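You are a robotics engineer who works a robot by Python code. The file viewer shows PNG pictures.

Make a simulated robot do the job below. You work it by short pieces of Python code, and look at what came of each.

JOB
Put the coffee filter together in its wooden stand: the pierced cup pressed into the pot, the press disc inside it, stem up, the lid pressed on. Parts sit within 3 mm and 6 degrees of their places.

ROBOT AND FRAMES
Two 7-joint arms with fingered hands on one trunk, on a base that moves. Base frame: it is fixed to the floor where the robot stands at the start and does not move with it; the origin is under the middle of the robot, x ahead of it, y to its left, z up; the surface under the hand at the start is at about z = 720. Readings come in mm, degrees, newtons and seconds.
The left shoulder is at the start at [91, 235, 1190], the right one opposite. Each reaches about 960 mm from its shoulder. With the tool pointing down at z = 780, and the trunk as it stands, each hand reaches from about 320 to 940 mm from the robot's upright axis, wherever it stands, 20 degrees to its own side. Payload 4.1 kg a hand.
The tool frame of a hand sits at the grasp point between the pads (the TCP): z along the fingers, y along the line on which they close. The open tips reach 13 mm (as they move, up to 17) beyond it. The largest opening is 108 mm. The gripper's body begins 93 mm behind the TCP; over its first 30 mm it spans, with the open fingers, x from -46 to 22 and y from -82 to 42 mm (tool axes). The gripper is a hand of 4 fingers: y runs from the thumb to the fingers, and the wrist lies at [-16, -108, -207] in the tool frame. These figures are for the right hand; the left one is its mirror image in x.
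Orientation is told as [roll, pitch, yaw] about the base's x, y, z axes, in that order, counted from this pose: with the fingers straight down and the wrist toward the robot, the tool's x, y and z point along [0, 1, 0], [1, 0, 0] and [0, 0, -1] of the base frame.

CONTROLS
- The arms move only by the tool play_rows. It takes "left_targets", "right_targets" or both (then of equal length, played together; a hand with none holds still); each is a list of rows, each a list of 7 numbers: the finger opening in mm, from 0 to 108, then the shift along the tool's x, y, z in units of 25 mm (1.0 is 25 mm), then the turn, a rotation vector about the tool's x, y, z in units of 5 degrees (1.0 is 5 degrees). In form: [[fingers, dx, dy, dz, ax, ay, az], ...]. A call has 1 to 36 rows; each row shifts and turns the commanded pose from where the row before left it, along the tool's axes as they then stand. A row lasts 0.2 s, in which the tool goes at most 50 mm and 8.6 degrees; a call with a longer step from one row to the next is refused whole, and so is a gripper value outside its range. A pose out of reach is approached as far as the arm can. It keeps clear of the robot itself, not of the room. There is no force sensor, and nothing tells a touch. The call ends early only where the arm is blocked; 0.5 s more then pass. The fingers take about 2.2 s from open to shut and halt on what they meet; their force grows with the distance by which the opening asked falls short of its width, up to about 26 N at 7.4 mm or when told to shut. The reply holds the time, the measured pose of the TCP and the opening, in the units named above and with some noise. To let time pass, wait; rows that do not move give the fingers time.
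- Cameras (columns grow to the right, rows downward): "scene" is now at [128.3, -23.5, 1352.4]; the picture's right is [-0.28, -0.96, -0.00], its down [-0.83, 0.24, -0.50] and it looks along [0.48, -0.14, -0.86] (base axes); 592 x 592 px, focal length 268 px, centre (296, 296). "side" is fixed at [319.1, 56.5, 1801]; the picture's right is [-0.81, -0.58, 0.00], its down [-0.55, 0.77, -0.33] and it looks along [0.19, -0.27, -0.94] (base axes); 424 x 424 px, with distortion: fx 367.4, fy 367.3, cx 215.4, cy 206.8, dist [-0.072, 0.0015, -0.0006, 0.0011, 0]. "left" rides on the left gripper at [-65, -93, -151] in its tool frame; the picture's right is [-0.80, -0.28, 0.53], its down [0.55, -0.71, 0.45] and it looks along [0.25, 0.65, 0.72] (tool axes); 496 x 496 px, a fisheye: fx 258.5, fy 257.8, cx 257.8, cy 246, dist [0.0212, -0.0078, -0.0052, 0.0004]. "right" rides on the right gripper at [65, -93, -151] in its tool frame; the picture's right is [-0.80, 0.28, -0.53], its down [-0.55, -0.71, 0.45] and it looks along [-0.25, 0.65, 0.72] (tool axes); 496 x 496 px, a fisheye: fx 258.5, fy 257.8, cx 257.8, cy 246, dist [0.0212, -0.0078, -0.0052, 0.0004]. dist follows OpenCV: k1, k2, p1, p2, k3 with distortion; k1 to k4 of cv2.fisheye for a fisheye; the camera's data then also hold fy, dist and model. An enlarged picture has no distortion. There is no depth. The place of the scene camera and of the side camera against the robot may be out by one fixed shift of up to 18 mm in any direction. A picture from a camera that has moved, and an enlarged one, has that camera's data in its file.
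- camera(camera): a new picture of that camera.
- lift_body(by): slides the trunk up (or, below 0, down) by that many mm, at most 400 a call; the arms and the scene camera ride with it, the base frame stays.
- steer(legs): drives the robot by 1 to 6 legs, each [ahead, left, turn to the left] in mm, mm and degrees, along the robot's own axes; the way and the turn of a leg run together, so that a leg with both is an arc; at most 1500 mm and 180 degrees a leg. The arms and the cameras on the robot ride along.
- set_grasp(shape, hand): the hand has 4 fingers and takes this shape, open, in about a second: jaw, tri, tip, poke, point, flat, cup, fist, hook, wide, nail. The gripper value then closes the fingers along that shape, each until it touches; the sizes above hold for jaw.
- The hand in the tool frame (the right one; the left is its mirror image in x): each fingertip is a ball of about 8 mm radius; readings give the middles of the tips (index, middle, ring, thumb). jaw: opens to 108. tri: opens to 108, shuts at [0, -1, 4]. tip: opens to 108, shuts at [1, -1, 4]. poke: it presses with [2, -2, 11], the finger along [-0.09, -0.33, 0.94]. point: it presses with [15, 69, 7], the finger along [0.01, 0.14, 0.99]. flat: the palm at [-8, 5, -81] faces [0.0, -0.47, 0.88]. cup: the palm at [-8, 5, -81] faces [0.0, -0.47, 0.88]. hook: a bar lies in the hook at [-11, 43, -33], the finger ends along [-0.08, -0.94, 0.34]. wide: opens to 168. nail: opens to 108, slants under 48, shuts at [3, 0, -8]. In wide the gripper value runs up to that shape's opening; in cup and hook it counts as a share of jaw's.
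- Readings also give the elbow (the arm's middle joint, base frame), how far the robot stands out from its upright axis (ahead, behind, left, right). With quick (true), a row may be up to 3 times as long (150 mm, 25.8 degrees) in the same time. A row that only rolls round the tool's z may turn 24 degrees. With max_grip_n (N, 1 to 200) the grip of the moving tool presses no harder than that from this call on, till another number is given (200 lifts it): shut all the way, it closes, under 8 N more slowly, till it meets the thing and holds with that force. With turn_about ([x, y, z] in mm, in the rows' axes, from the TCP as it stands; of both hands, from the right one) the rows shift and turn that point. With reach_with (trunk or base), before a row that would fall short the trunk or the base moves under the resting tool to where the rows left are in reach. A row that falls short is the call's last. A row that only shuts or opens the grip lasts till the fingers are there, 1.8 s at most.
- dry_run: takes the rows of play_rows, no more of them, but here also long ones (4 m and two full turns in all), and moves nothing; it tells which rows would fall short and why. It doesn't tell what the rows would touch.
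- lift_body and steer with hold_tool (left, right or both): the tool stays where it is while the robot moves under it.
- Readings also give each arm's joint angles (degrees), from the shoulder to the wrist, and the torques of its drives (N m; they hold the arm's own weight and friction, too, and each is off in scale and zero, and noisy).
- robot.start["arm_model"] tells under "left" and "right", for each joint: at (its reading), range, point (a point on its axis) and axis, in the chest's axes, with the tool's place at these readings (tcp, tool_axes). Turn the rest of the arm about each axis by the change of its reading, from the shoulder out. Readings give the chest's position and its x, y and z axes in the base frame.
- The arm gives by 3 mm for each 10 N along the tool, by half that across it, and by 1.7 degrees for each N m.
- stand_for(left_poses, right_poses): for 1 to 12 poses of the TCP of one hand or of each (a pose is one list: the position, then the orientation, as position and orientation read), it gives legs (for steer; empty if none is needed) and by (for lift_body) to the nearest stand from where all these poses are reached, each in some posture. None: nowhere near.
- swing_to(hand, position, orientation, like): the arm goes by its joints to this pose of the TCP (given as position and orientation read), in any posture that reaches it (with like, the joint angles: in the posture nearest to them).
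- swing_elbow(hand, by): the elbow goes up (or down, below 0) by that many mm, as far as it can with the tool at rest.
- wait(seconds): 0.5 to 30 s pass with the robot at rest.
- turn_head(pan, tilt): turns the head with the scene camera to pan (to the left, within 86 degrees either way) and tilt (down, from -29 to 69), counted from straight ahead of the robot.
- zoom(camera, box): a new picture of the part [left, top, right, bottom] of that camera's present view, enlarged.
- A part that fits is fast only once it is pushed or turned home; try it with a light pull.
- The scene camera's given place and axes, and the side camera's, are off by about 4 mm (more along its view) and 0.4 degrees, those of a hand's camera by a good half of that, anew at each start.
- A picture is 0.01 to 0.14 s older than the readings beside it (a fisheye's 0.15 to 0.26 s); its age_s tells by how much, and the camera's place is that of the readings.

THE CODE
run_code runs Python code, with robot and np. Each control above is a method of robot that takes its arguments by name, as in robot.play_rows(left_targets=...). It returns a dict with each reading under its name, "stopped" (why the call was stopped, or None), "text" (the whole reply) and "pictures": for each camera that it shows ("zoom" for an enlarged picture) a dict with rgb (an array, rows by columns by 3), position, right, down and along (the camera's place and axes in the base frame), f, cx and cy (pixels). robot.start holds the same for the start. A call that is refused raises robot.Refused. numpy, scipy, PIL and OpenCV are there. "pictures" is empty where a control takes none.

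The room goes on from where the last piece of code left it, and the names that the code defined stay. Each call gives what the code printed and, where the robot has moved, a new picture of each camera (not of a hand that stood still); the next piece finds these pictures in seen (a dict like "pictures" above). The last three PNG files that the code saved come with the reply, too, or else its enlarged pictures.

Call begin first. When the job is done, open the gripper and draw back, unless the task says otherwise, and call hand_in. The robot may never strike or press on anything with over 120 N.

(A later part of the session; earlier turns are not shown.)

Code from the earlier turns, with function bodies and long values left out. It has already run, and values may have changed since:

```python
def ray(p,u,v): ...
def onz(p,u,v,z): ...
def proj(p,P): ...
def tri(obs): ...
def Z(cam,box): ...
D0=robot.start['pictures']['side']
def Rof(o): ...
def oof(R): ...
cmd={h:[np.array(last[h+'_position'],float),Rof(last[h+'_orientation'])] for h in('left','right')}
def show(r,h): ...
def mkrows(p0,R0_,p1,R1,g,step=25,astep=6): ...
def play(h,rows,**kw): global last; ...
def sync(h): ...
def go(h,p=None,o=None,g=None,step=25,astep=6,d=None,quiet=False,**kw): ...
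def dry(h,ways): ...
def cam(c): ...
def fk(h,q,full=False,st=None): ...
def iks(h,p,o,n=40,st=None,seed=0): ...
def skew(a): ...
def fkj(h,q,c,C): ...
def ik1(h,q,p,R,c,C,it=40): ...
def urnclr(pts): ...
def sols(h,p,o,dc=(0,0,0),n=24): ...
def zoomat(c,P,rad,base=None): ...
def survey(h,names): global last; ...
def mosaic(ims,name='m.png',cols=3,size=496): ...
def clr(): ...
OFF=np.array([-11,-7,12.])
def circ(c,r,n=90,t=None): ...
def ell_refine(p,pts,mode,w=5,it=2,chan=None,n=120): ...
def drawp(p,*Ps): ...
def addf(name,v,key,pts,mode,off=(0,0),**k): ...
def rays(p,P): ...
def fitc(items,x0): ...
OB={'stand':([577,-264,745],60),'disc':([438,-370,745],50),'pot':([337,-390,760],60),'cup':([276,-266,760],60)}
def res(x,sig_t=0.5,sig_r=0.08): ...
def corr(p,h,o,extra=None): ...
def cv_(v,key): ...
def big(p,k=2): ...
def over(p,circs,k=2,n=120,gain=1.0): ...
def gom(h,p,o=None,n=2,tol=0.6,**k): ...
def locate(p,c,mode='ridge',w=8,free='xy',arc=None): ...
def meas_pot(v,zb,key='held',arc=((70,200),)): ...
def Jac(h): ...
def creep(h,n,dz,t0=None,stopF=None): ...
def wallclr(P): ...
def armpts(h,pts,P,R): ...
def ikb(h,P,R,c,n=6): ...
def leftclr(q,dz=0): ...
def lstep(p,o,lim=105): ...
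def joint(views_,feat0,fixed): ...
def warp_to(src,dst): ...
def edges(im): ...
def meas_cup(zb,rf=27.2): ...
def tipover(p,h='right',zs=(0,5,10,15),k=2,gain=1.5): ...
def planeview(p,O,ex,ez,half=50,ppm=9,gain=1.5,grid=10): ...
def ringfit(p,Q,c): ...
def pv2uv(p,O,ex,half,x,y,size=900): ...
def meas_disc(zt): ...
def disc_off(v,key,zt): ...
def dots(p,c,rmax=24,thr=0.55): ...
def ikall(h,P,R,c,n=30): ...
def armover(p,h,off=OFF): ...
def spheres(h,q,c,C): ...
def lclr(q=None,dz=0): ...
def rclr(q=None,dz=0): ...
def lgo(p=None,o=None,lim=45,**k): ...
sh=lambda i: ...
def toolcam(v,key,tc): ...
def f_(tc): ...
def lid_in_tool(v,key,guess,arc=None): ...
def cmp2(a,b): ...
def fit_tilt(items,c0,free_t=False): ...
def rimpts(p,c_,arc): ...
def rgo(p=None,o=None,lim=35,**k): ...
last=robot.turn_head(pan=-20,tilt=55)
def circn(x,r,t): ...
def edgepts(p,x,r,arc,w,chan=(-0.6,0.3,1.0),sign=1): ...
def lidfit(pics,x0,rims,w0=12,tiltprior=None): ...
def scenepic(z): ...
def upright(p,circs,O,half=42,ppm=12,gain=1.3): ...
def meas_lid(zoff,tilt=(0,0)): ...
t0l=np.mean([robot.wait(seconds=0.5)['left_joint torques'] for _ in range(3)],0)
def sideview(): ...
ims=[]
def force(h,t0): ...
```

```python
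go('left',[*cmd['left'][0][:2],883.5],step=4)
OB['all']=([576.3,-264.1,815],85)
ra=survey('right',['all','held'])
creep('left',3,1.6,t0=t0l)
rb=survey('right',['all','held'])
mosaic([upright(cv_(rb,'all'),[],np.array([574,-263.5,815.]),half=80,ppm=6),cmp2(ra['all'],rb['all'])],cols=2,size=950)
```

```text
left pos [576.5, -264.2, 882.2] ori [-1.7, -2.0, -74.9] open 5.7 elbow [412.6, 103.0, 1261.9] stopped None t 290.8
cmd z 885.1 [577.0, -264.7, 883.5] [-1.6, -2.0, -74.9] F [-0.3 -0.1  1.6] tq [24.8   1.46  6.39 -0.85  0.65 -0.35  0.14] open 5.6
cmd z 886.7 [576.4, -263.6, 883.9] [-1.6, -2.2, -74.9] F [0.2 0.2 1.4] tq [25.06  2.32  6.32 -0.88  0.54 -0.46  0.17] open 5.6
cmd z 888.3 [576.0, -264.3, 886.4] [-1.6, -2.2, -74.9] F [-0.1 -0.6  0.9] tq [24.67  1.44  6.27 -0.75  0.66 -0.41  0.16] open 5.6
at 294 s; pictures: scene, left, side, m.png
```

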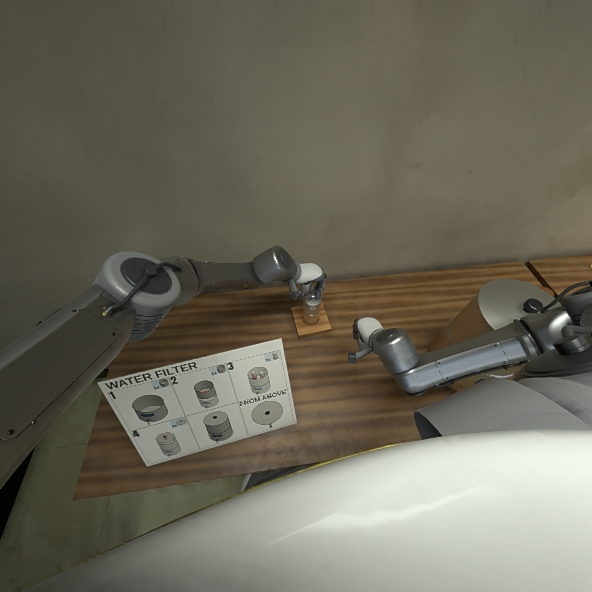

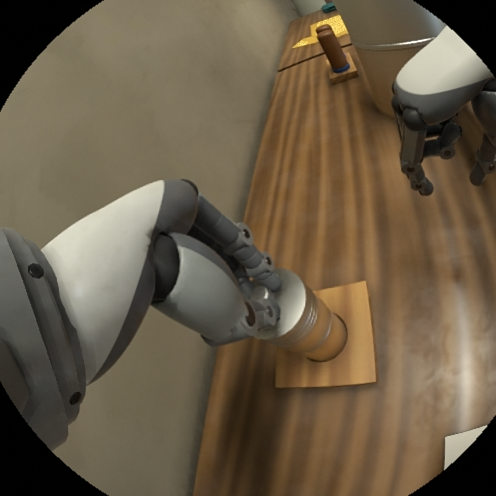

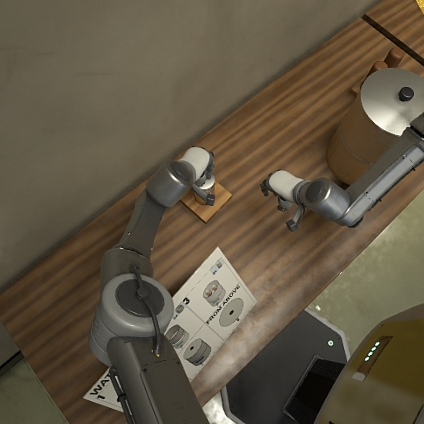

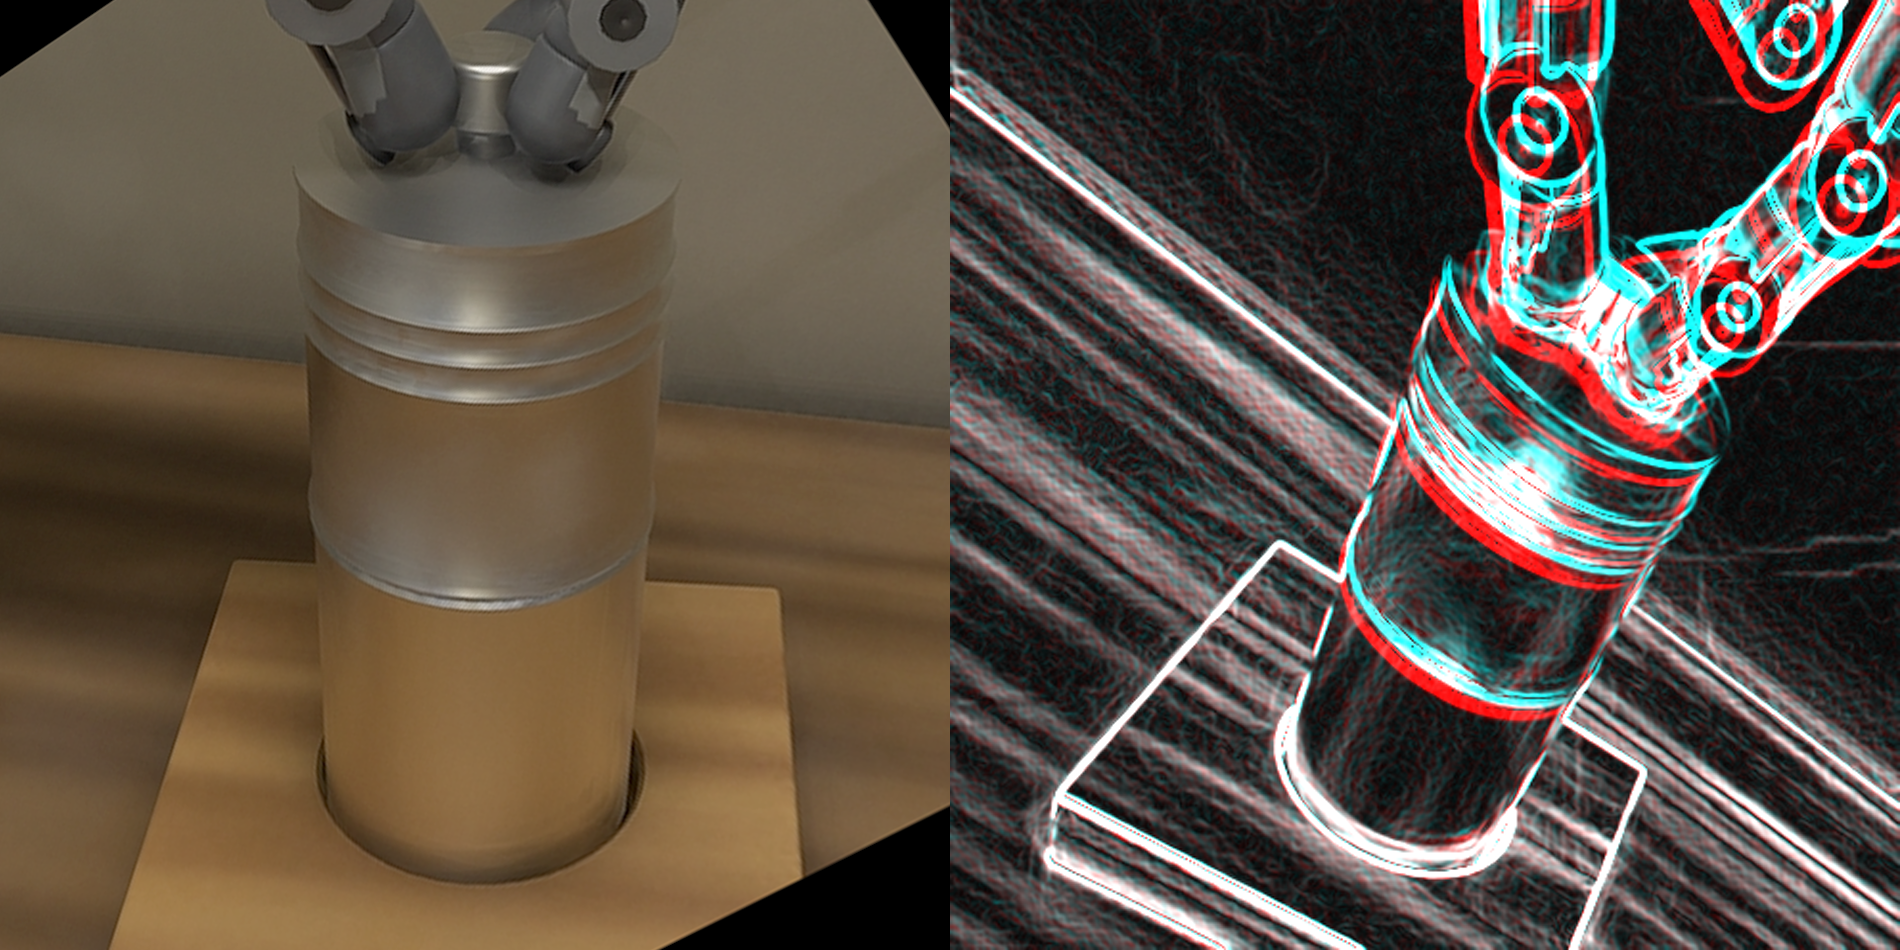

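```python
creep('left',6,-1.8,t0=t0l,stopF=12)
go('left',[*cmd['left'][0][:2],884],step=3,quiet=True)
go('left',g=0,max_grip_n=5,quiet=True)
go('left',g=22,quiet=True)
go('left',g=40);print(last['left_fingertips'])
lgo(d=[0,0,25],step=6,lim=50)
lgo([580,-240,960],[0,0,-75],step=15,lim=60)
OB['all']=([576.3,-264.1,815],85)
f1=survey('left',['all']);f2=survey('right',['all','held'])
lgo([630,-90,960],[0,0,-75],step=15,lim=60)
f3=survey('left',['all'])
mosaic([upright(cv_(f2,'all'),[],np.array([574,-263.5,815.]),half=85,ppm=6),upright(cv_(f3,'all'),[],np.array([576,-264,815.]),half=85,ppm=6),f1['all'],cmp2(ra['all'],f2['all'])],cols=2,size=900)
```

```text
cmd z 886.5 [576.2, -263.4, 883.1] [-1.6, -2.0, -75.0] F [ 0.  -0.2  1.6] tq [24.87  1.76  6.5  -0.98  0.63 -0.44  0.18] open 5.2
cmd z 884.7 [576.6, -264.6, 883.4] [-1.6, -2.0, -75.0] F [0.1 0.2 1.4] tq [25.14  2.    6.05 -0.91  0.58 -0.43  0.18] open 5.2
cmd z 882.9 [577.0, -262.4, 881.1] [-1.7, -2.1, -74.8] F [-0.9  0.7 -1.6] tq [22.47  1.56  5.39 -0.36  0.4  -0.05  0.05] open 5.2
cmd z 881.1 [577.4, -262.3, 880.8] [-1.7, -2.1, -74.8] F [ 0.1 -0.2 -6.1] tq [20.48  1.82  4.35 -0.45  0.18 -0.17  0.03] open 5.2
cmd z 879.3 [577.8, -262.5, 881.4] [-1.7, -2.1, -74.8] F [ 0.9  0.3 -9.3] tq [18.95  2.57  3.29 -0.73 -0.04 -0.23 -0.06] open 5.2
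cmd z 877.5 [578.2, -262.6, 881.3] [-1.7, -2.1, -74.8] F [  2.1  -0.7 -14.3] tq [17.19  2.48  1.97 -0.74 -0.31 -0.36 -0.18] open 5.5
left pos [577.2, -262.6, 881.3] ori [-1.7, -2.0, -75.0] open 38.7 elbow [413.5, 103.5, 1260.3] stopped None t 300.6
[[-9.8, 27.6, 4.0], [8.7, 28.2, 3.7], [27.4, -7.4, -60.4], [3.2, -28.2, 2.8]]
left pos [575.3, -263.4, 906.1] ori [-1.6, -2.0, -74.8] open 38.8 elbow [427.2, 108.2, 1285.0] stopped None t 302.0
     {'sheet': 95, 'wall': 138} [77.3, -3.3, -120.4, 43.2, -22.5, 15.5, 122.6]
left pos [580.5, -240.2, 958.4] ori [0.0, -0.2, -74.8] open 38.8 elbow [453.9, 127.4, 1355.7] stopped None t 303.3
     {'sheet': 122, 'wall': 140} [86.9, 2.7, -122.3, 56.0, -27.7, 12.6, 133.4]
left pos [628.5, -91.2, 959.5] ori [0.0, -0.2, -74.8] open 38.8 elbow [466.5, 259.9, 1351.2] stopped None t 307.0
     {'sheet': 137, 'wall': 124} [80.9, 21.9, -116.2, 65.5, -30.8, 15.8, 120.0]
at 308 s; pictures: scene, left, side, m.png
```

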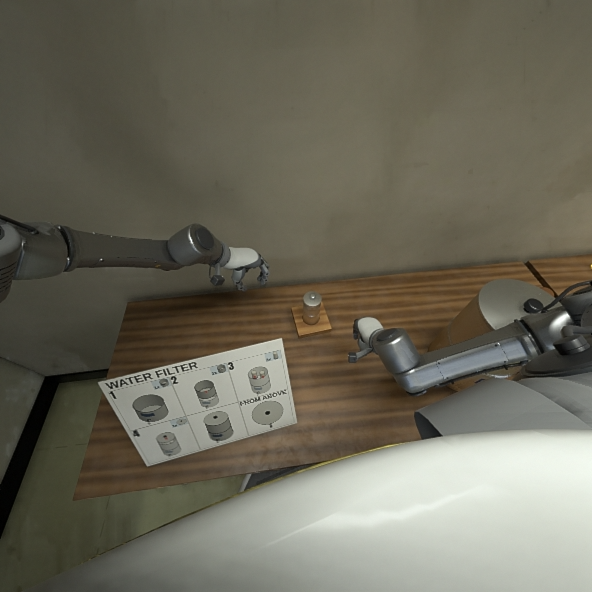

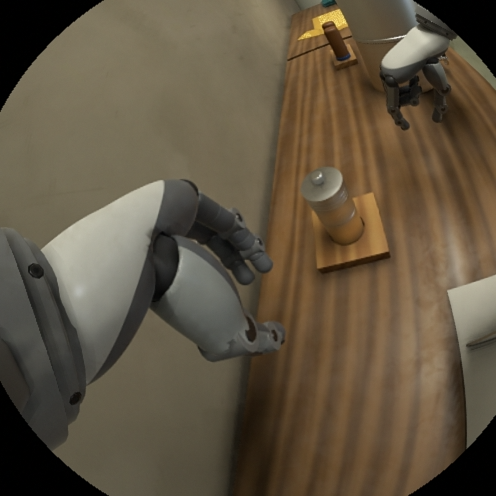

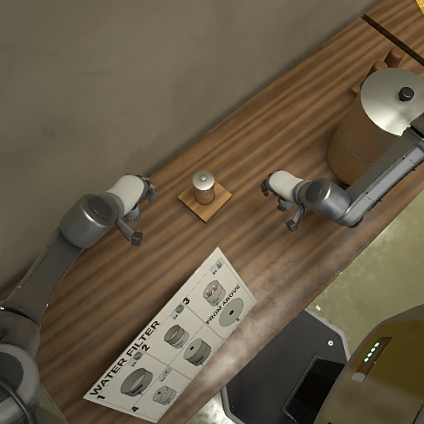

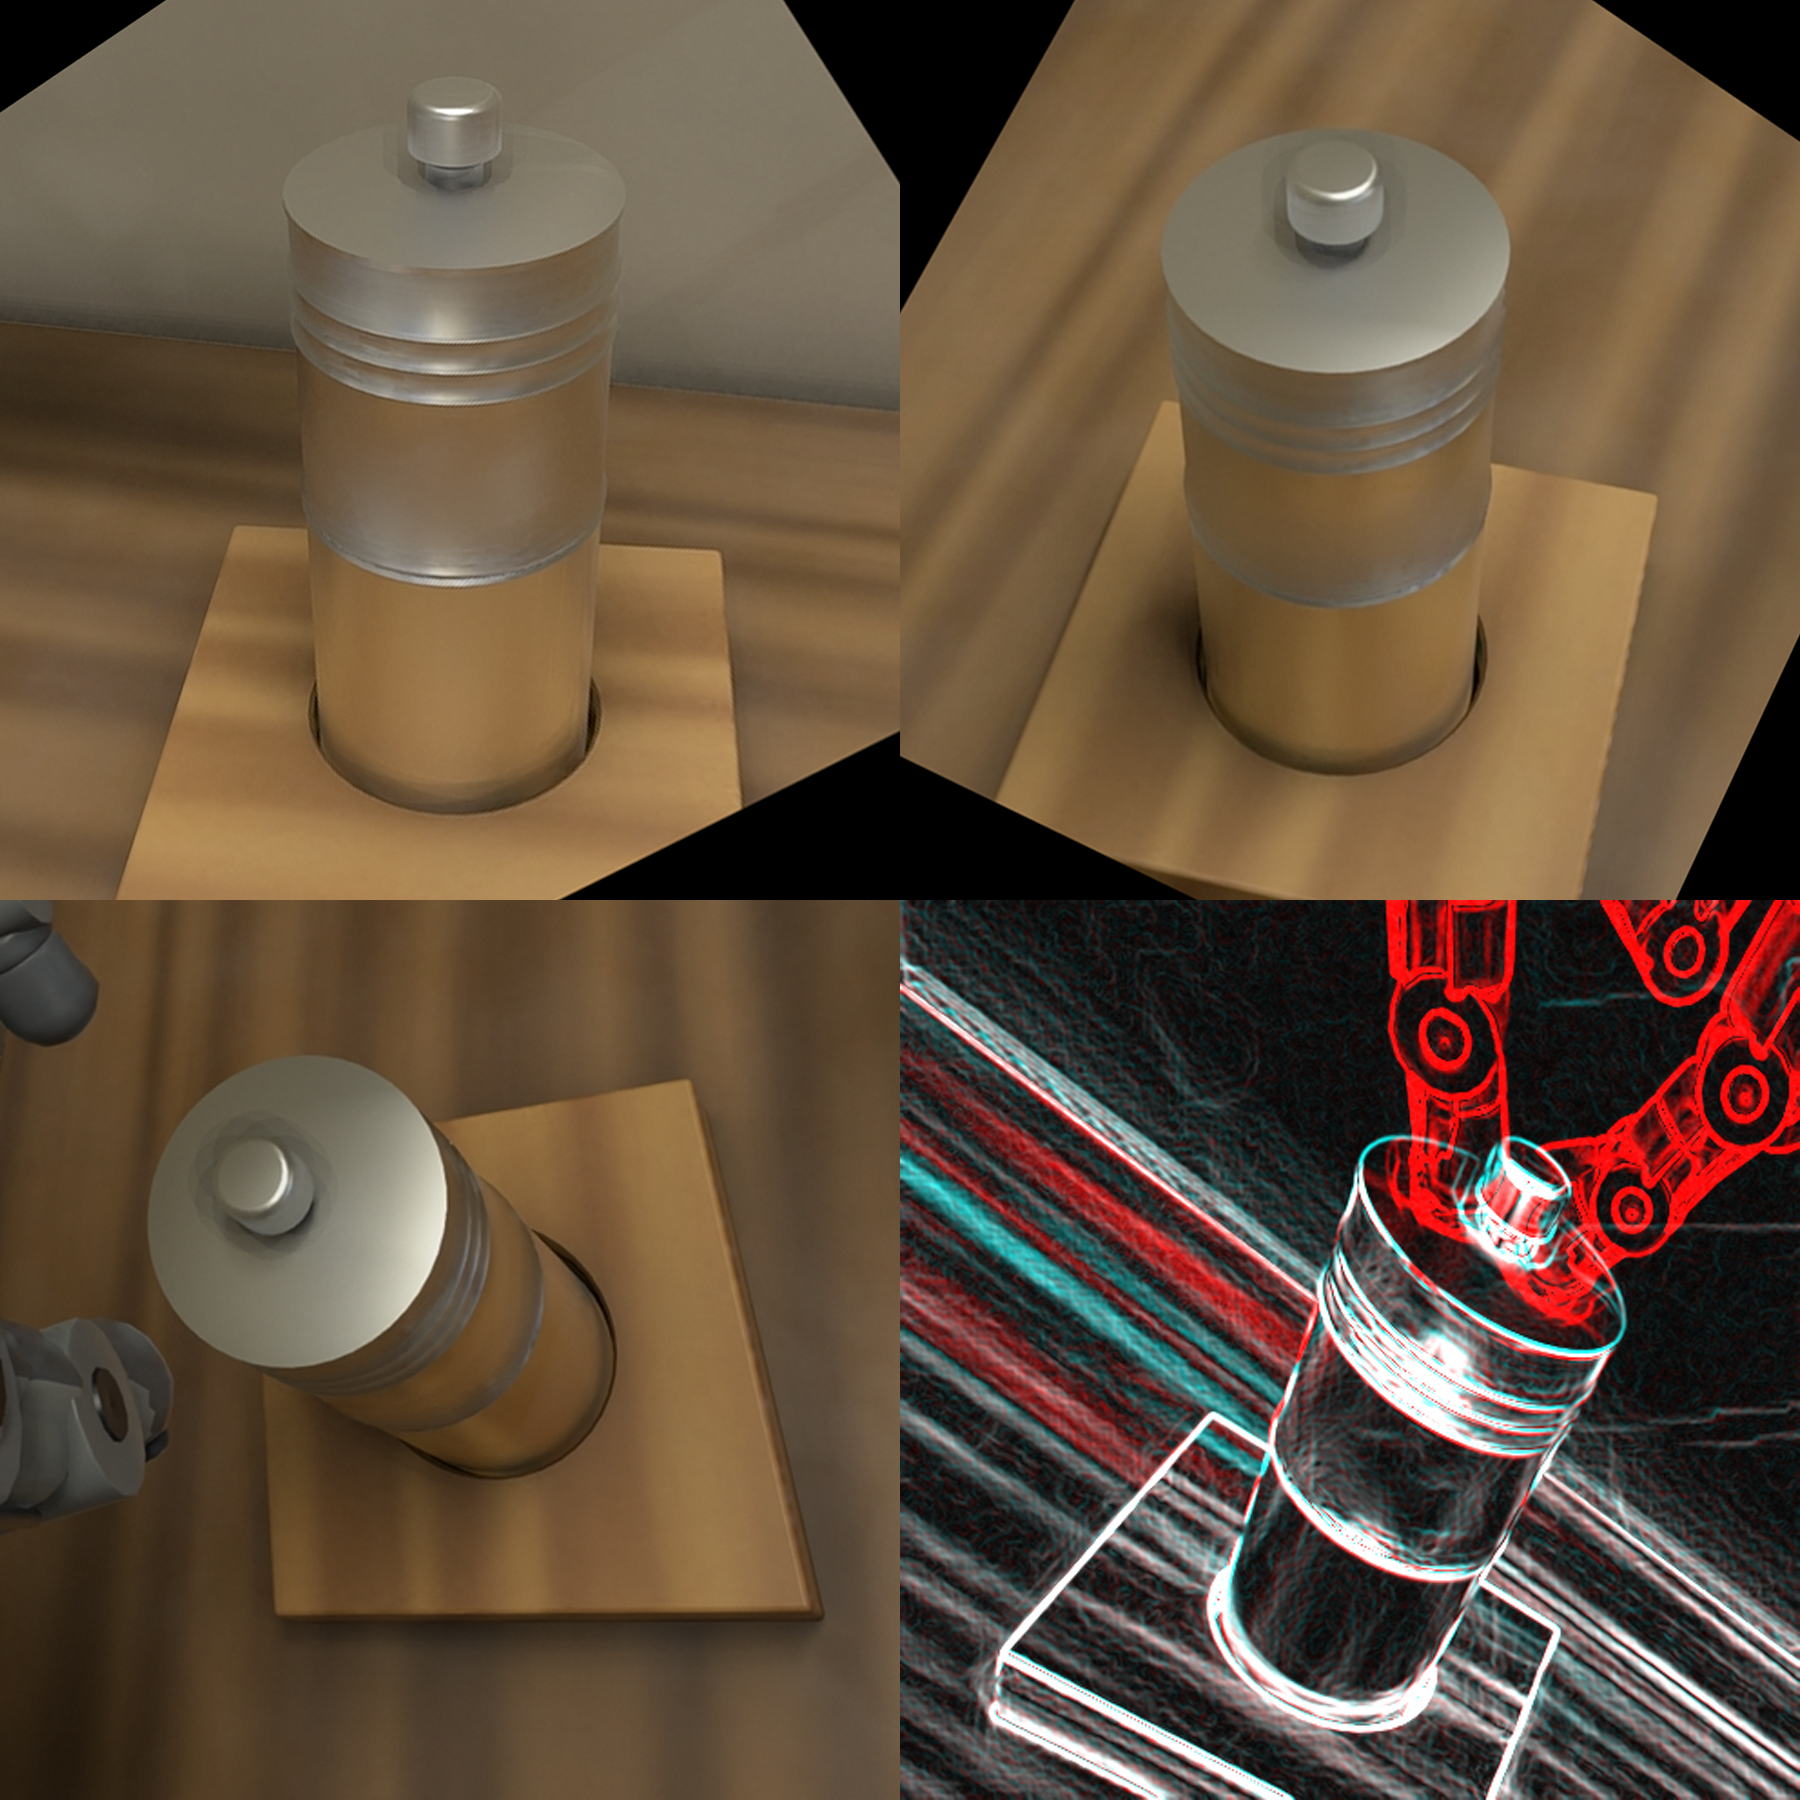

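```python
vs=[]
for v,arc_h,arc_l in ((f1,((70,200),),(0,360)),(f3,((20,180),),(0,360)),(f2,((110,260),),(110,250))):
    p=cv_(v,'all');h_=locate(p,[577.3,-264.5,744.66,30.45],'valley',w=8,arc=arc_h)
    x=np.r_[h_[0][:2],868,0,0]
    for w in (12,4): 
        Ql=edgepts(p,x,29.56,arc_l,w);x[:3]=locate(p,np.r_[x[:3],29.56],'edge',w=w,arc=(arc_l,))[0][:3]
    vs.append((p,{'hole':h_[2],'lid':Ql}))
f,t,sd=joint(vs,{'hole':[577.3,-264.5,744.66,30.45],'lid':[577,-264.3,868,29.56]},{'hole':[2,3],'lid':[3]})
print(f,'lid-hole',f['lid'][:3]-f['hole'][:3],round(sd,2))
print('lid tilt',fit_tilt([(dict(p,position=p['position']+t[j]),d['lid']) for j,(p,d) in enumerate(vs[:2])],f['lid']))
lgo([640,20,1060],[0,0,-60],step=20,lim=80,g=108)
rgo([400,-340,900],[0,0,-15],g=108)
rgo([430,-345,1010],[0,0,-15])
last=robot.wait(seconds=2)
D1=cam('side');zs=zoomat('side',np.array([576,-264.5,800])-OFF,110)
mosaic([cmp2(D0,D1),zs],cols=2,size=900)
```

```text
{'hole': array([ 576.87, -265.04,  744.66,   30.45]), 'lid': array([ 577.61, -264.81,  865.89,   29.56])} lid-hole [  0.74   0.22 121.23] 0.25
lid tilt (array([ 577.62, -264.83,  865.85,    0.05,    0.11]), 0.037)
left pos [639.6, 18.6, 1058.4] ori [0.0, -0.3, -60.0] open 105.9 elbow [454.7, 343.8, 1478.7] stopped None t 309.7
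     {'sheet': 209, 'wall': 133} [95.3, 39.5, -126.3, 87.8, -29.0, 5.7, 133.5]
right pos [403.2, -338.7, 901.4] ori [0.2, 0.3, -15.0] open 92.7 elbow [166.2, -590.1, 1280.2] stopped None t 310.8
     {'urn': 86, 'sheet': 153} [21.1, 72.9, -85.4, 126.2, -11.6, -65.1, 113.5]
right pos [429.8, -344.3, 1010.3] ori [0.2, 0.3, -14.9] open 105.5 elbow [174.7, -604.6, 1353.1] stopped None t 312.3
     {'urn': 162, 'sheet': 209} [29.1, 83.1, -80.7, 140.3, 2.4, -69.0, 107.8]
at 314 s; pictures: scene, right, left, side, m.png
```

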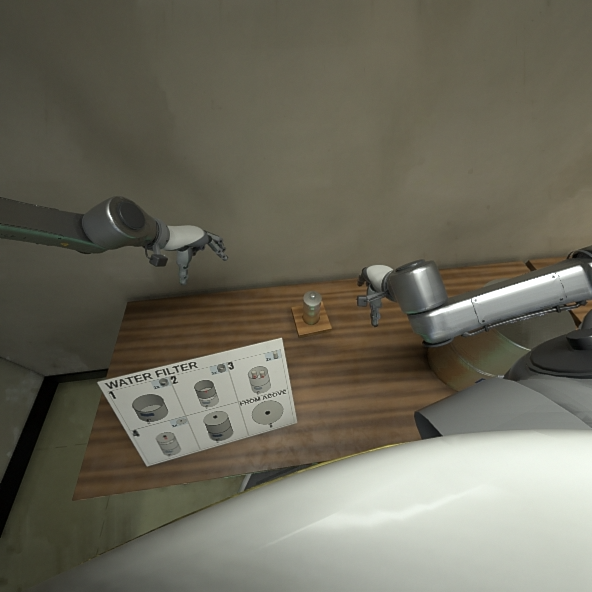

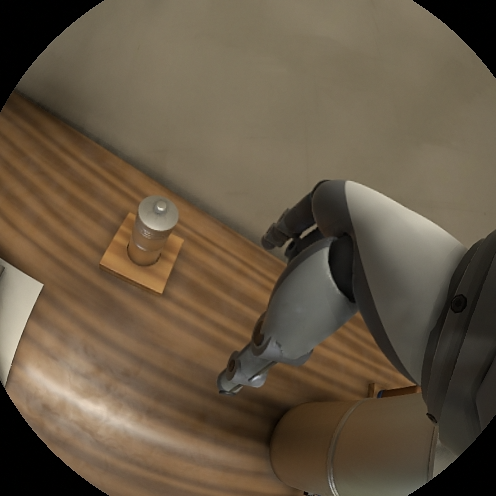

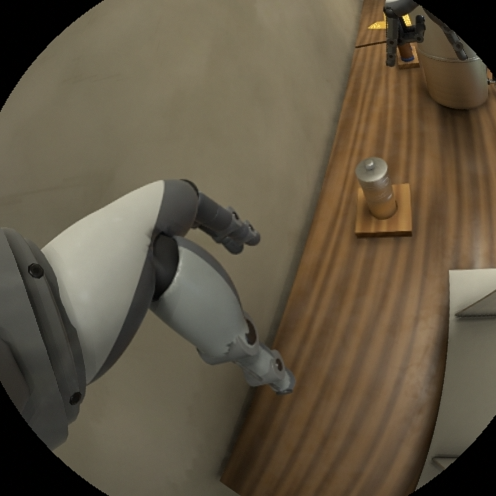

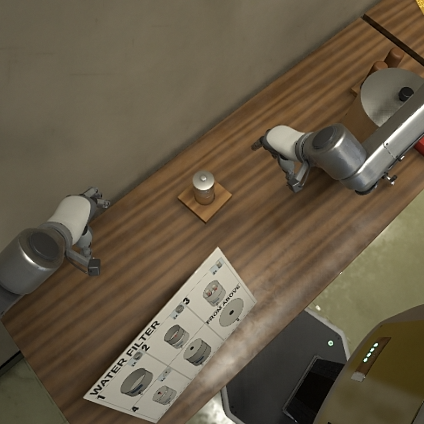

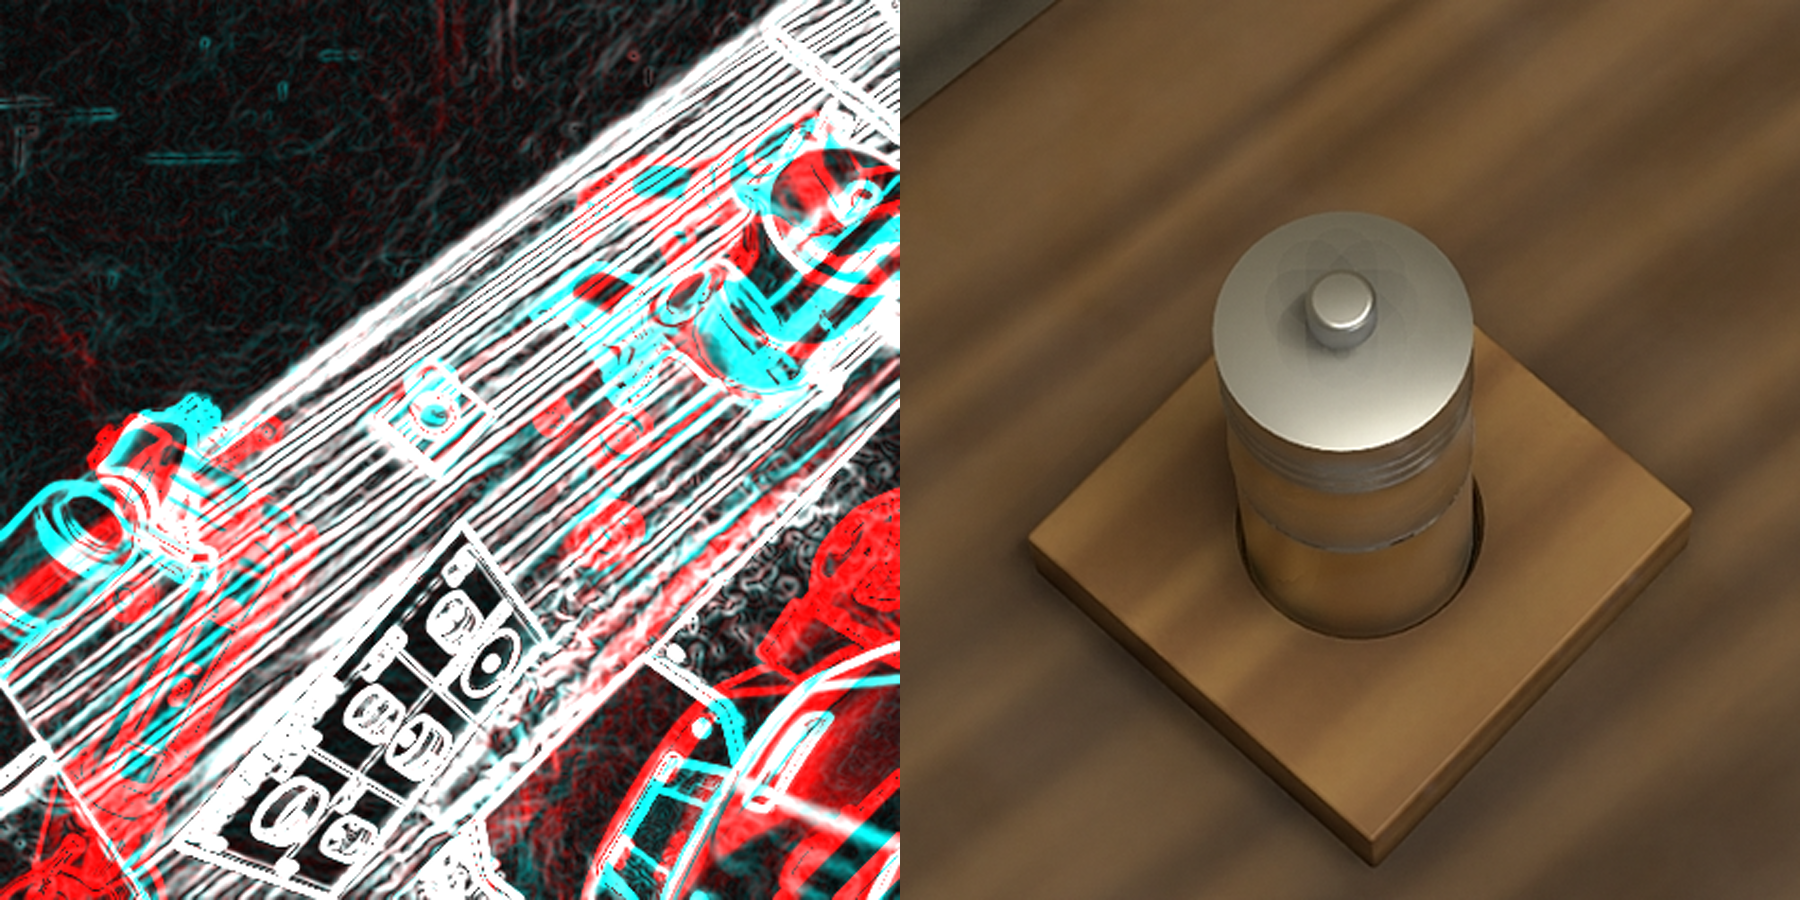

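Request:
hand_in()

```text
Handed in.
```

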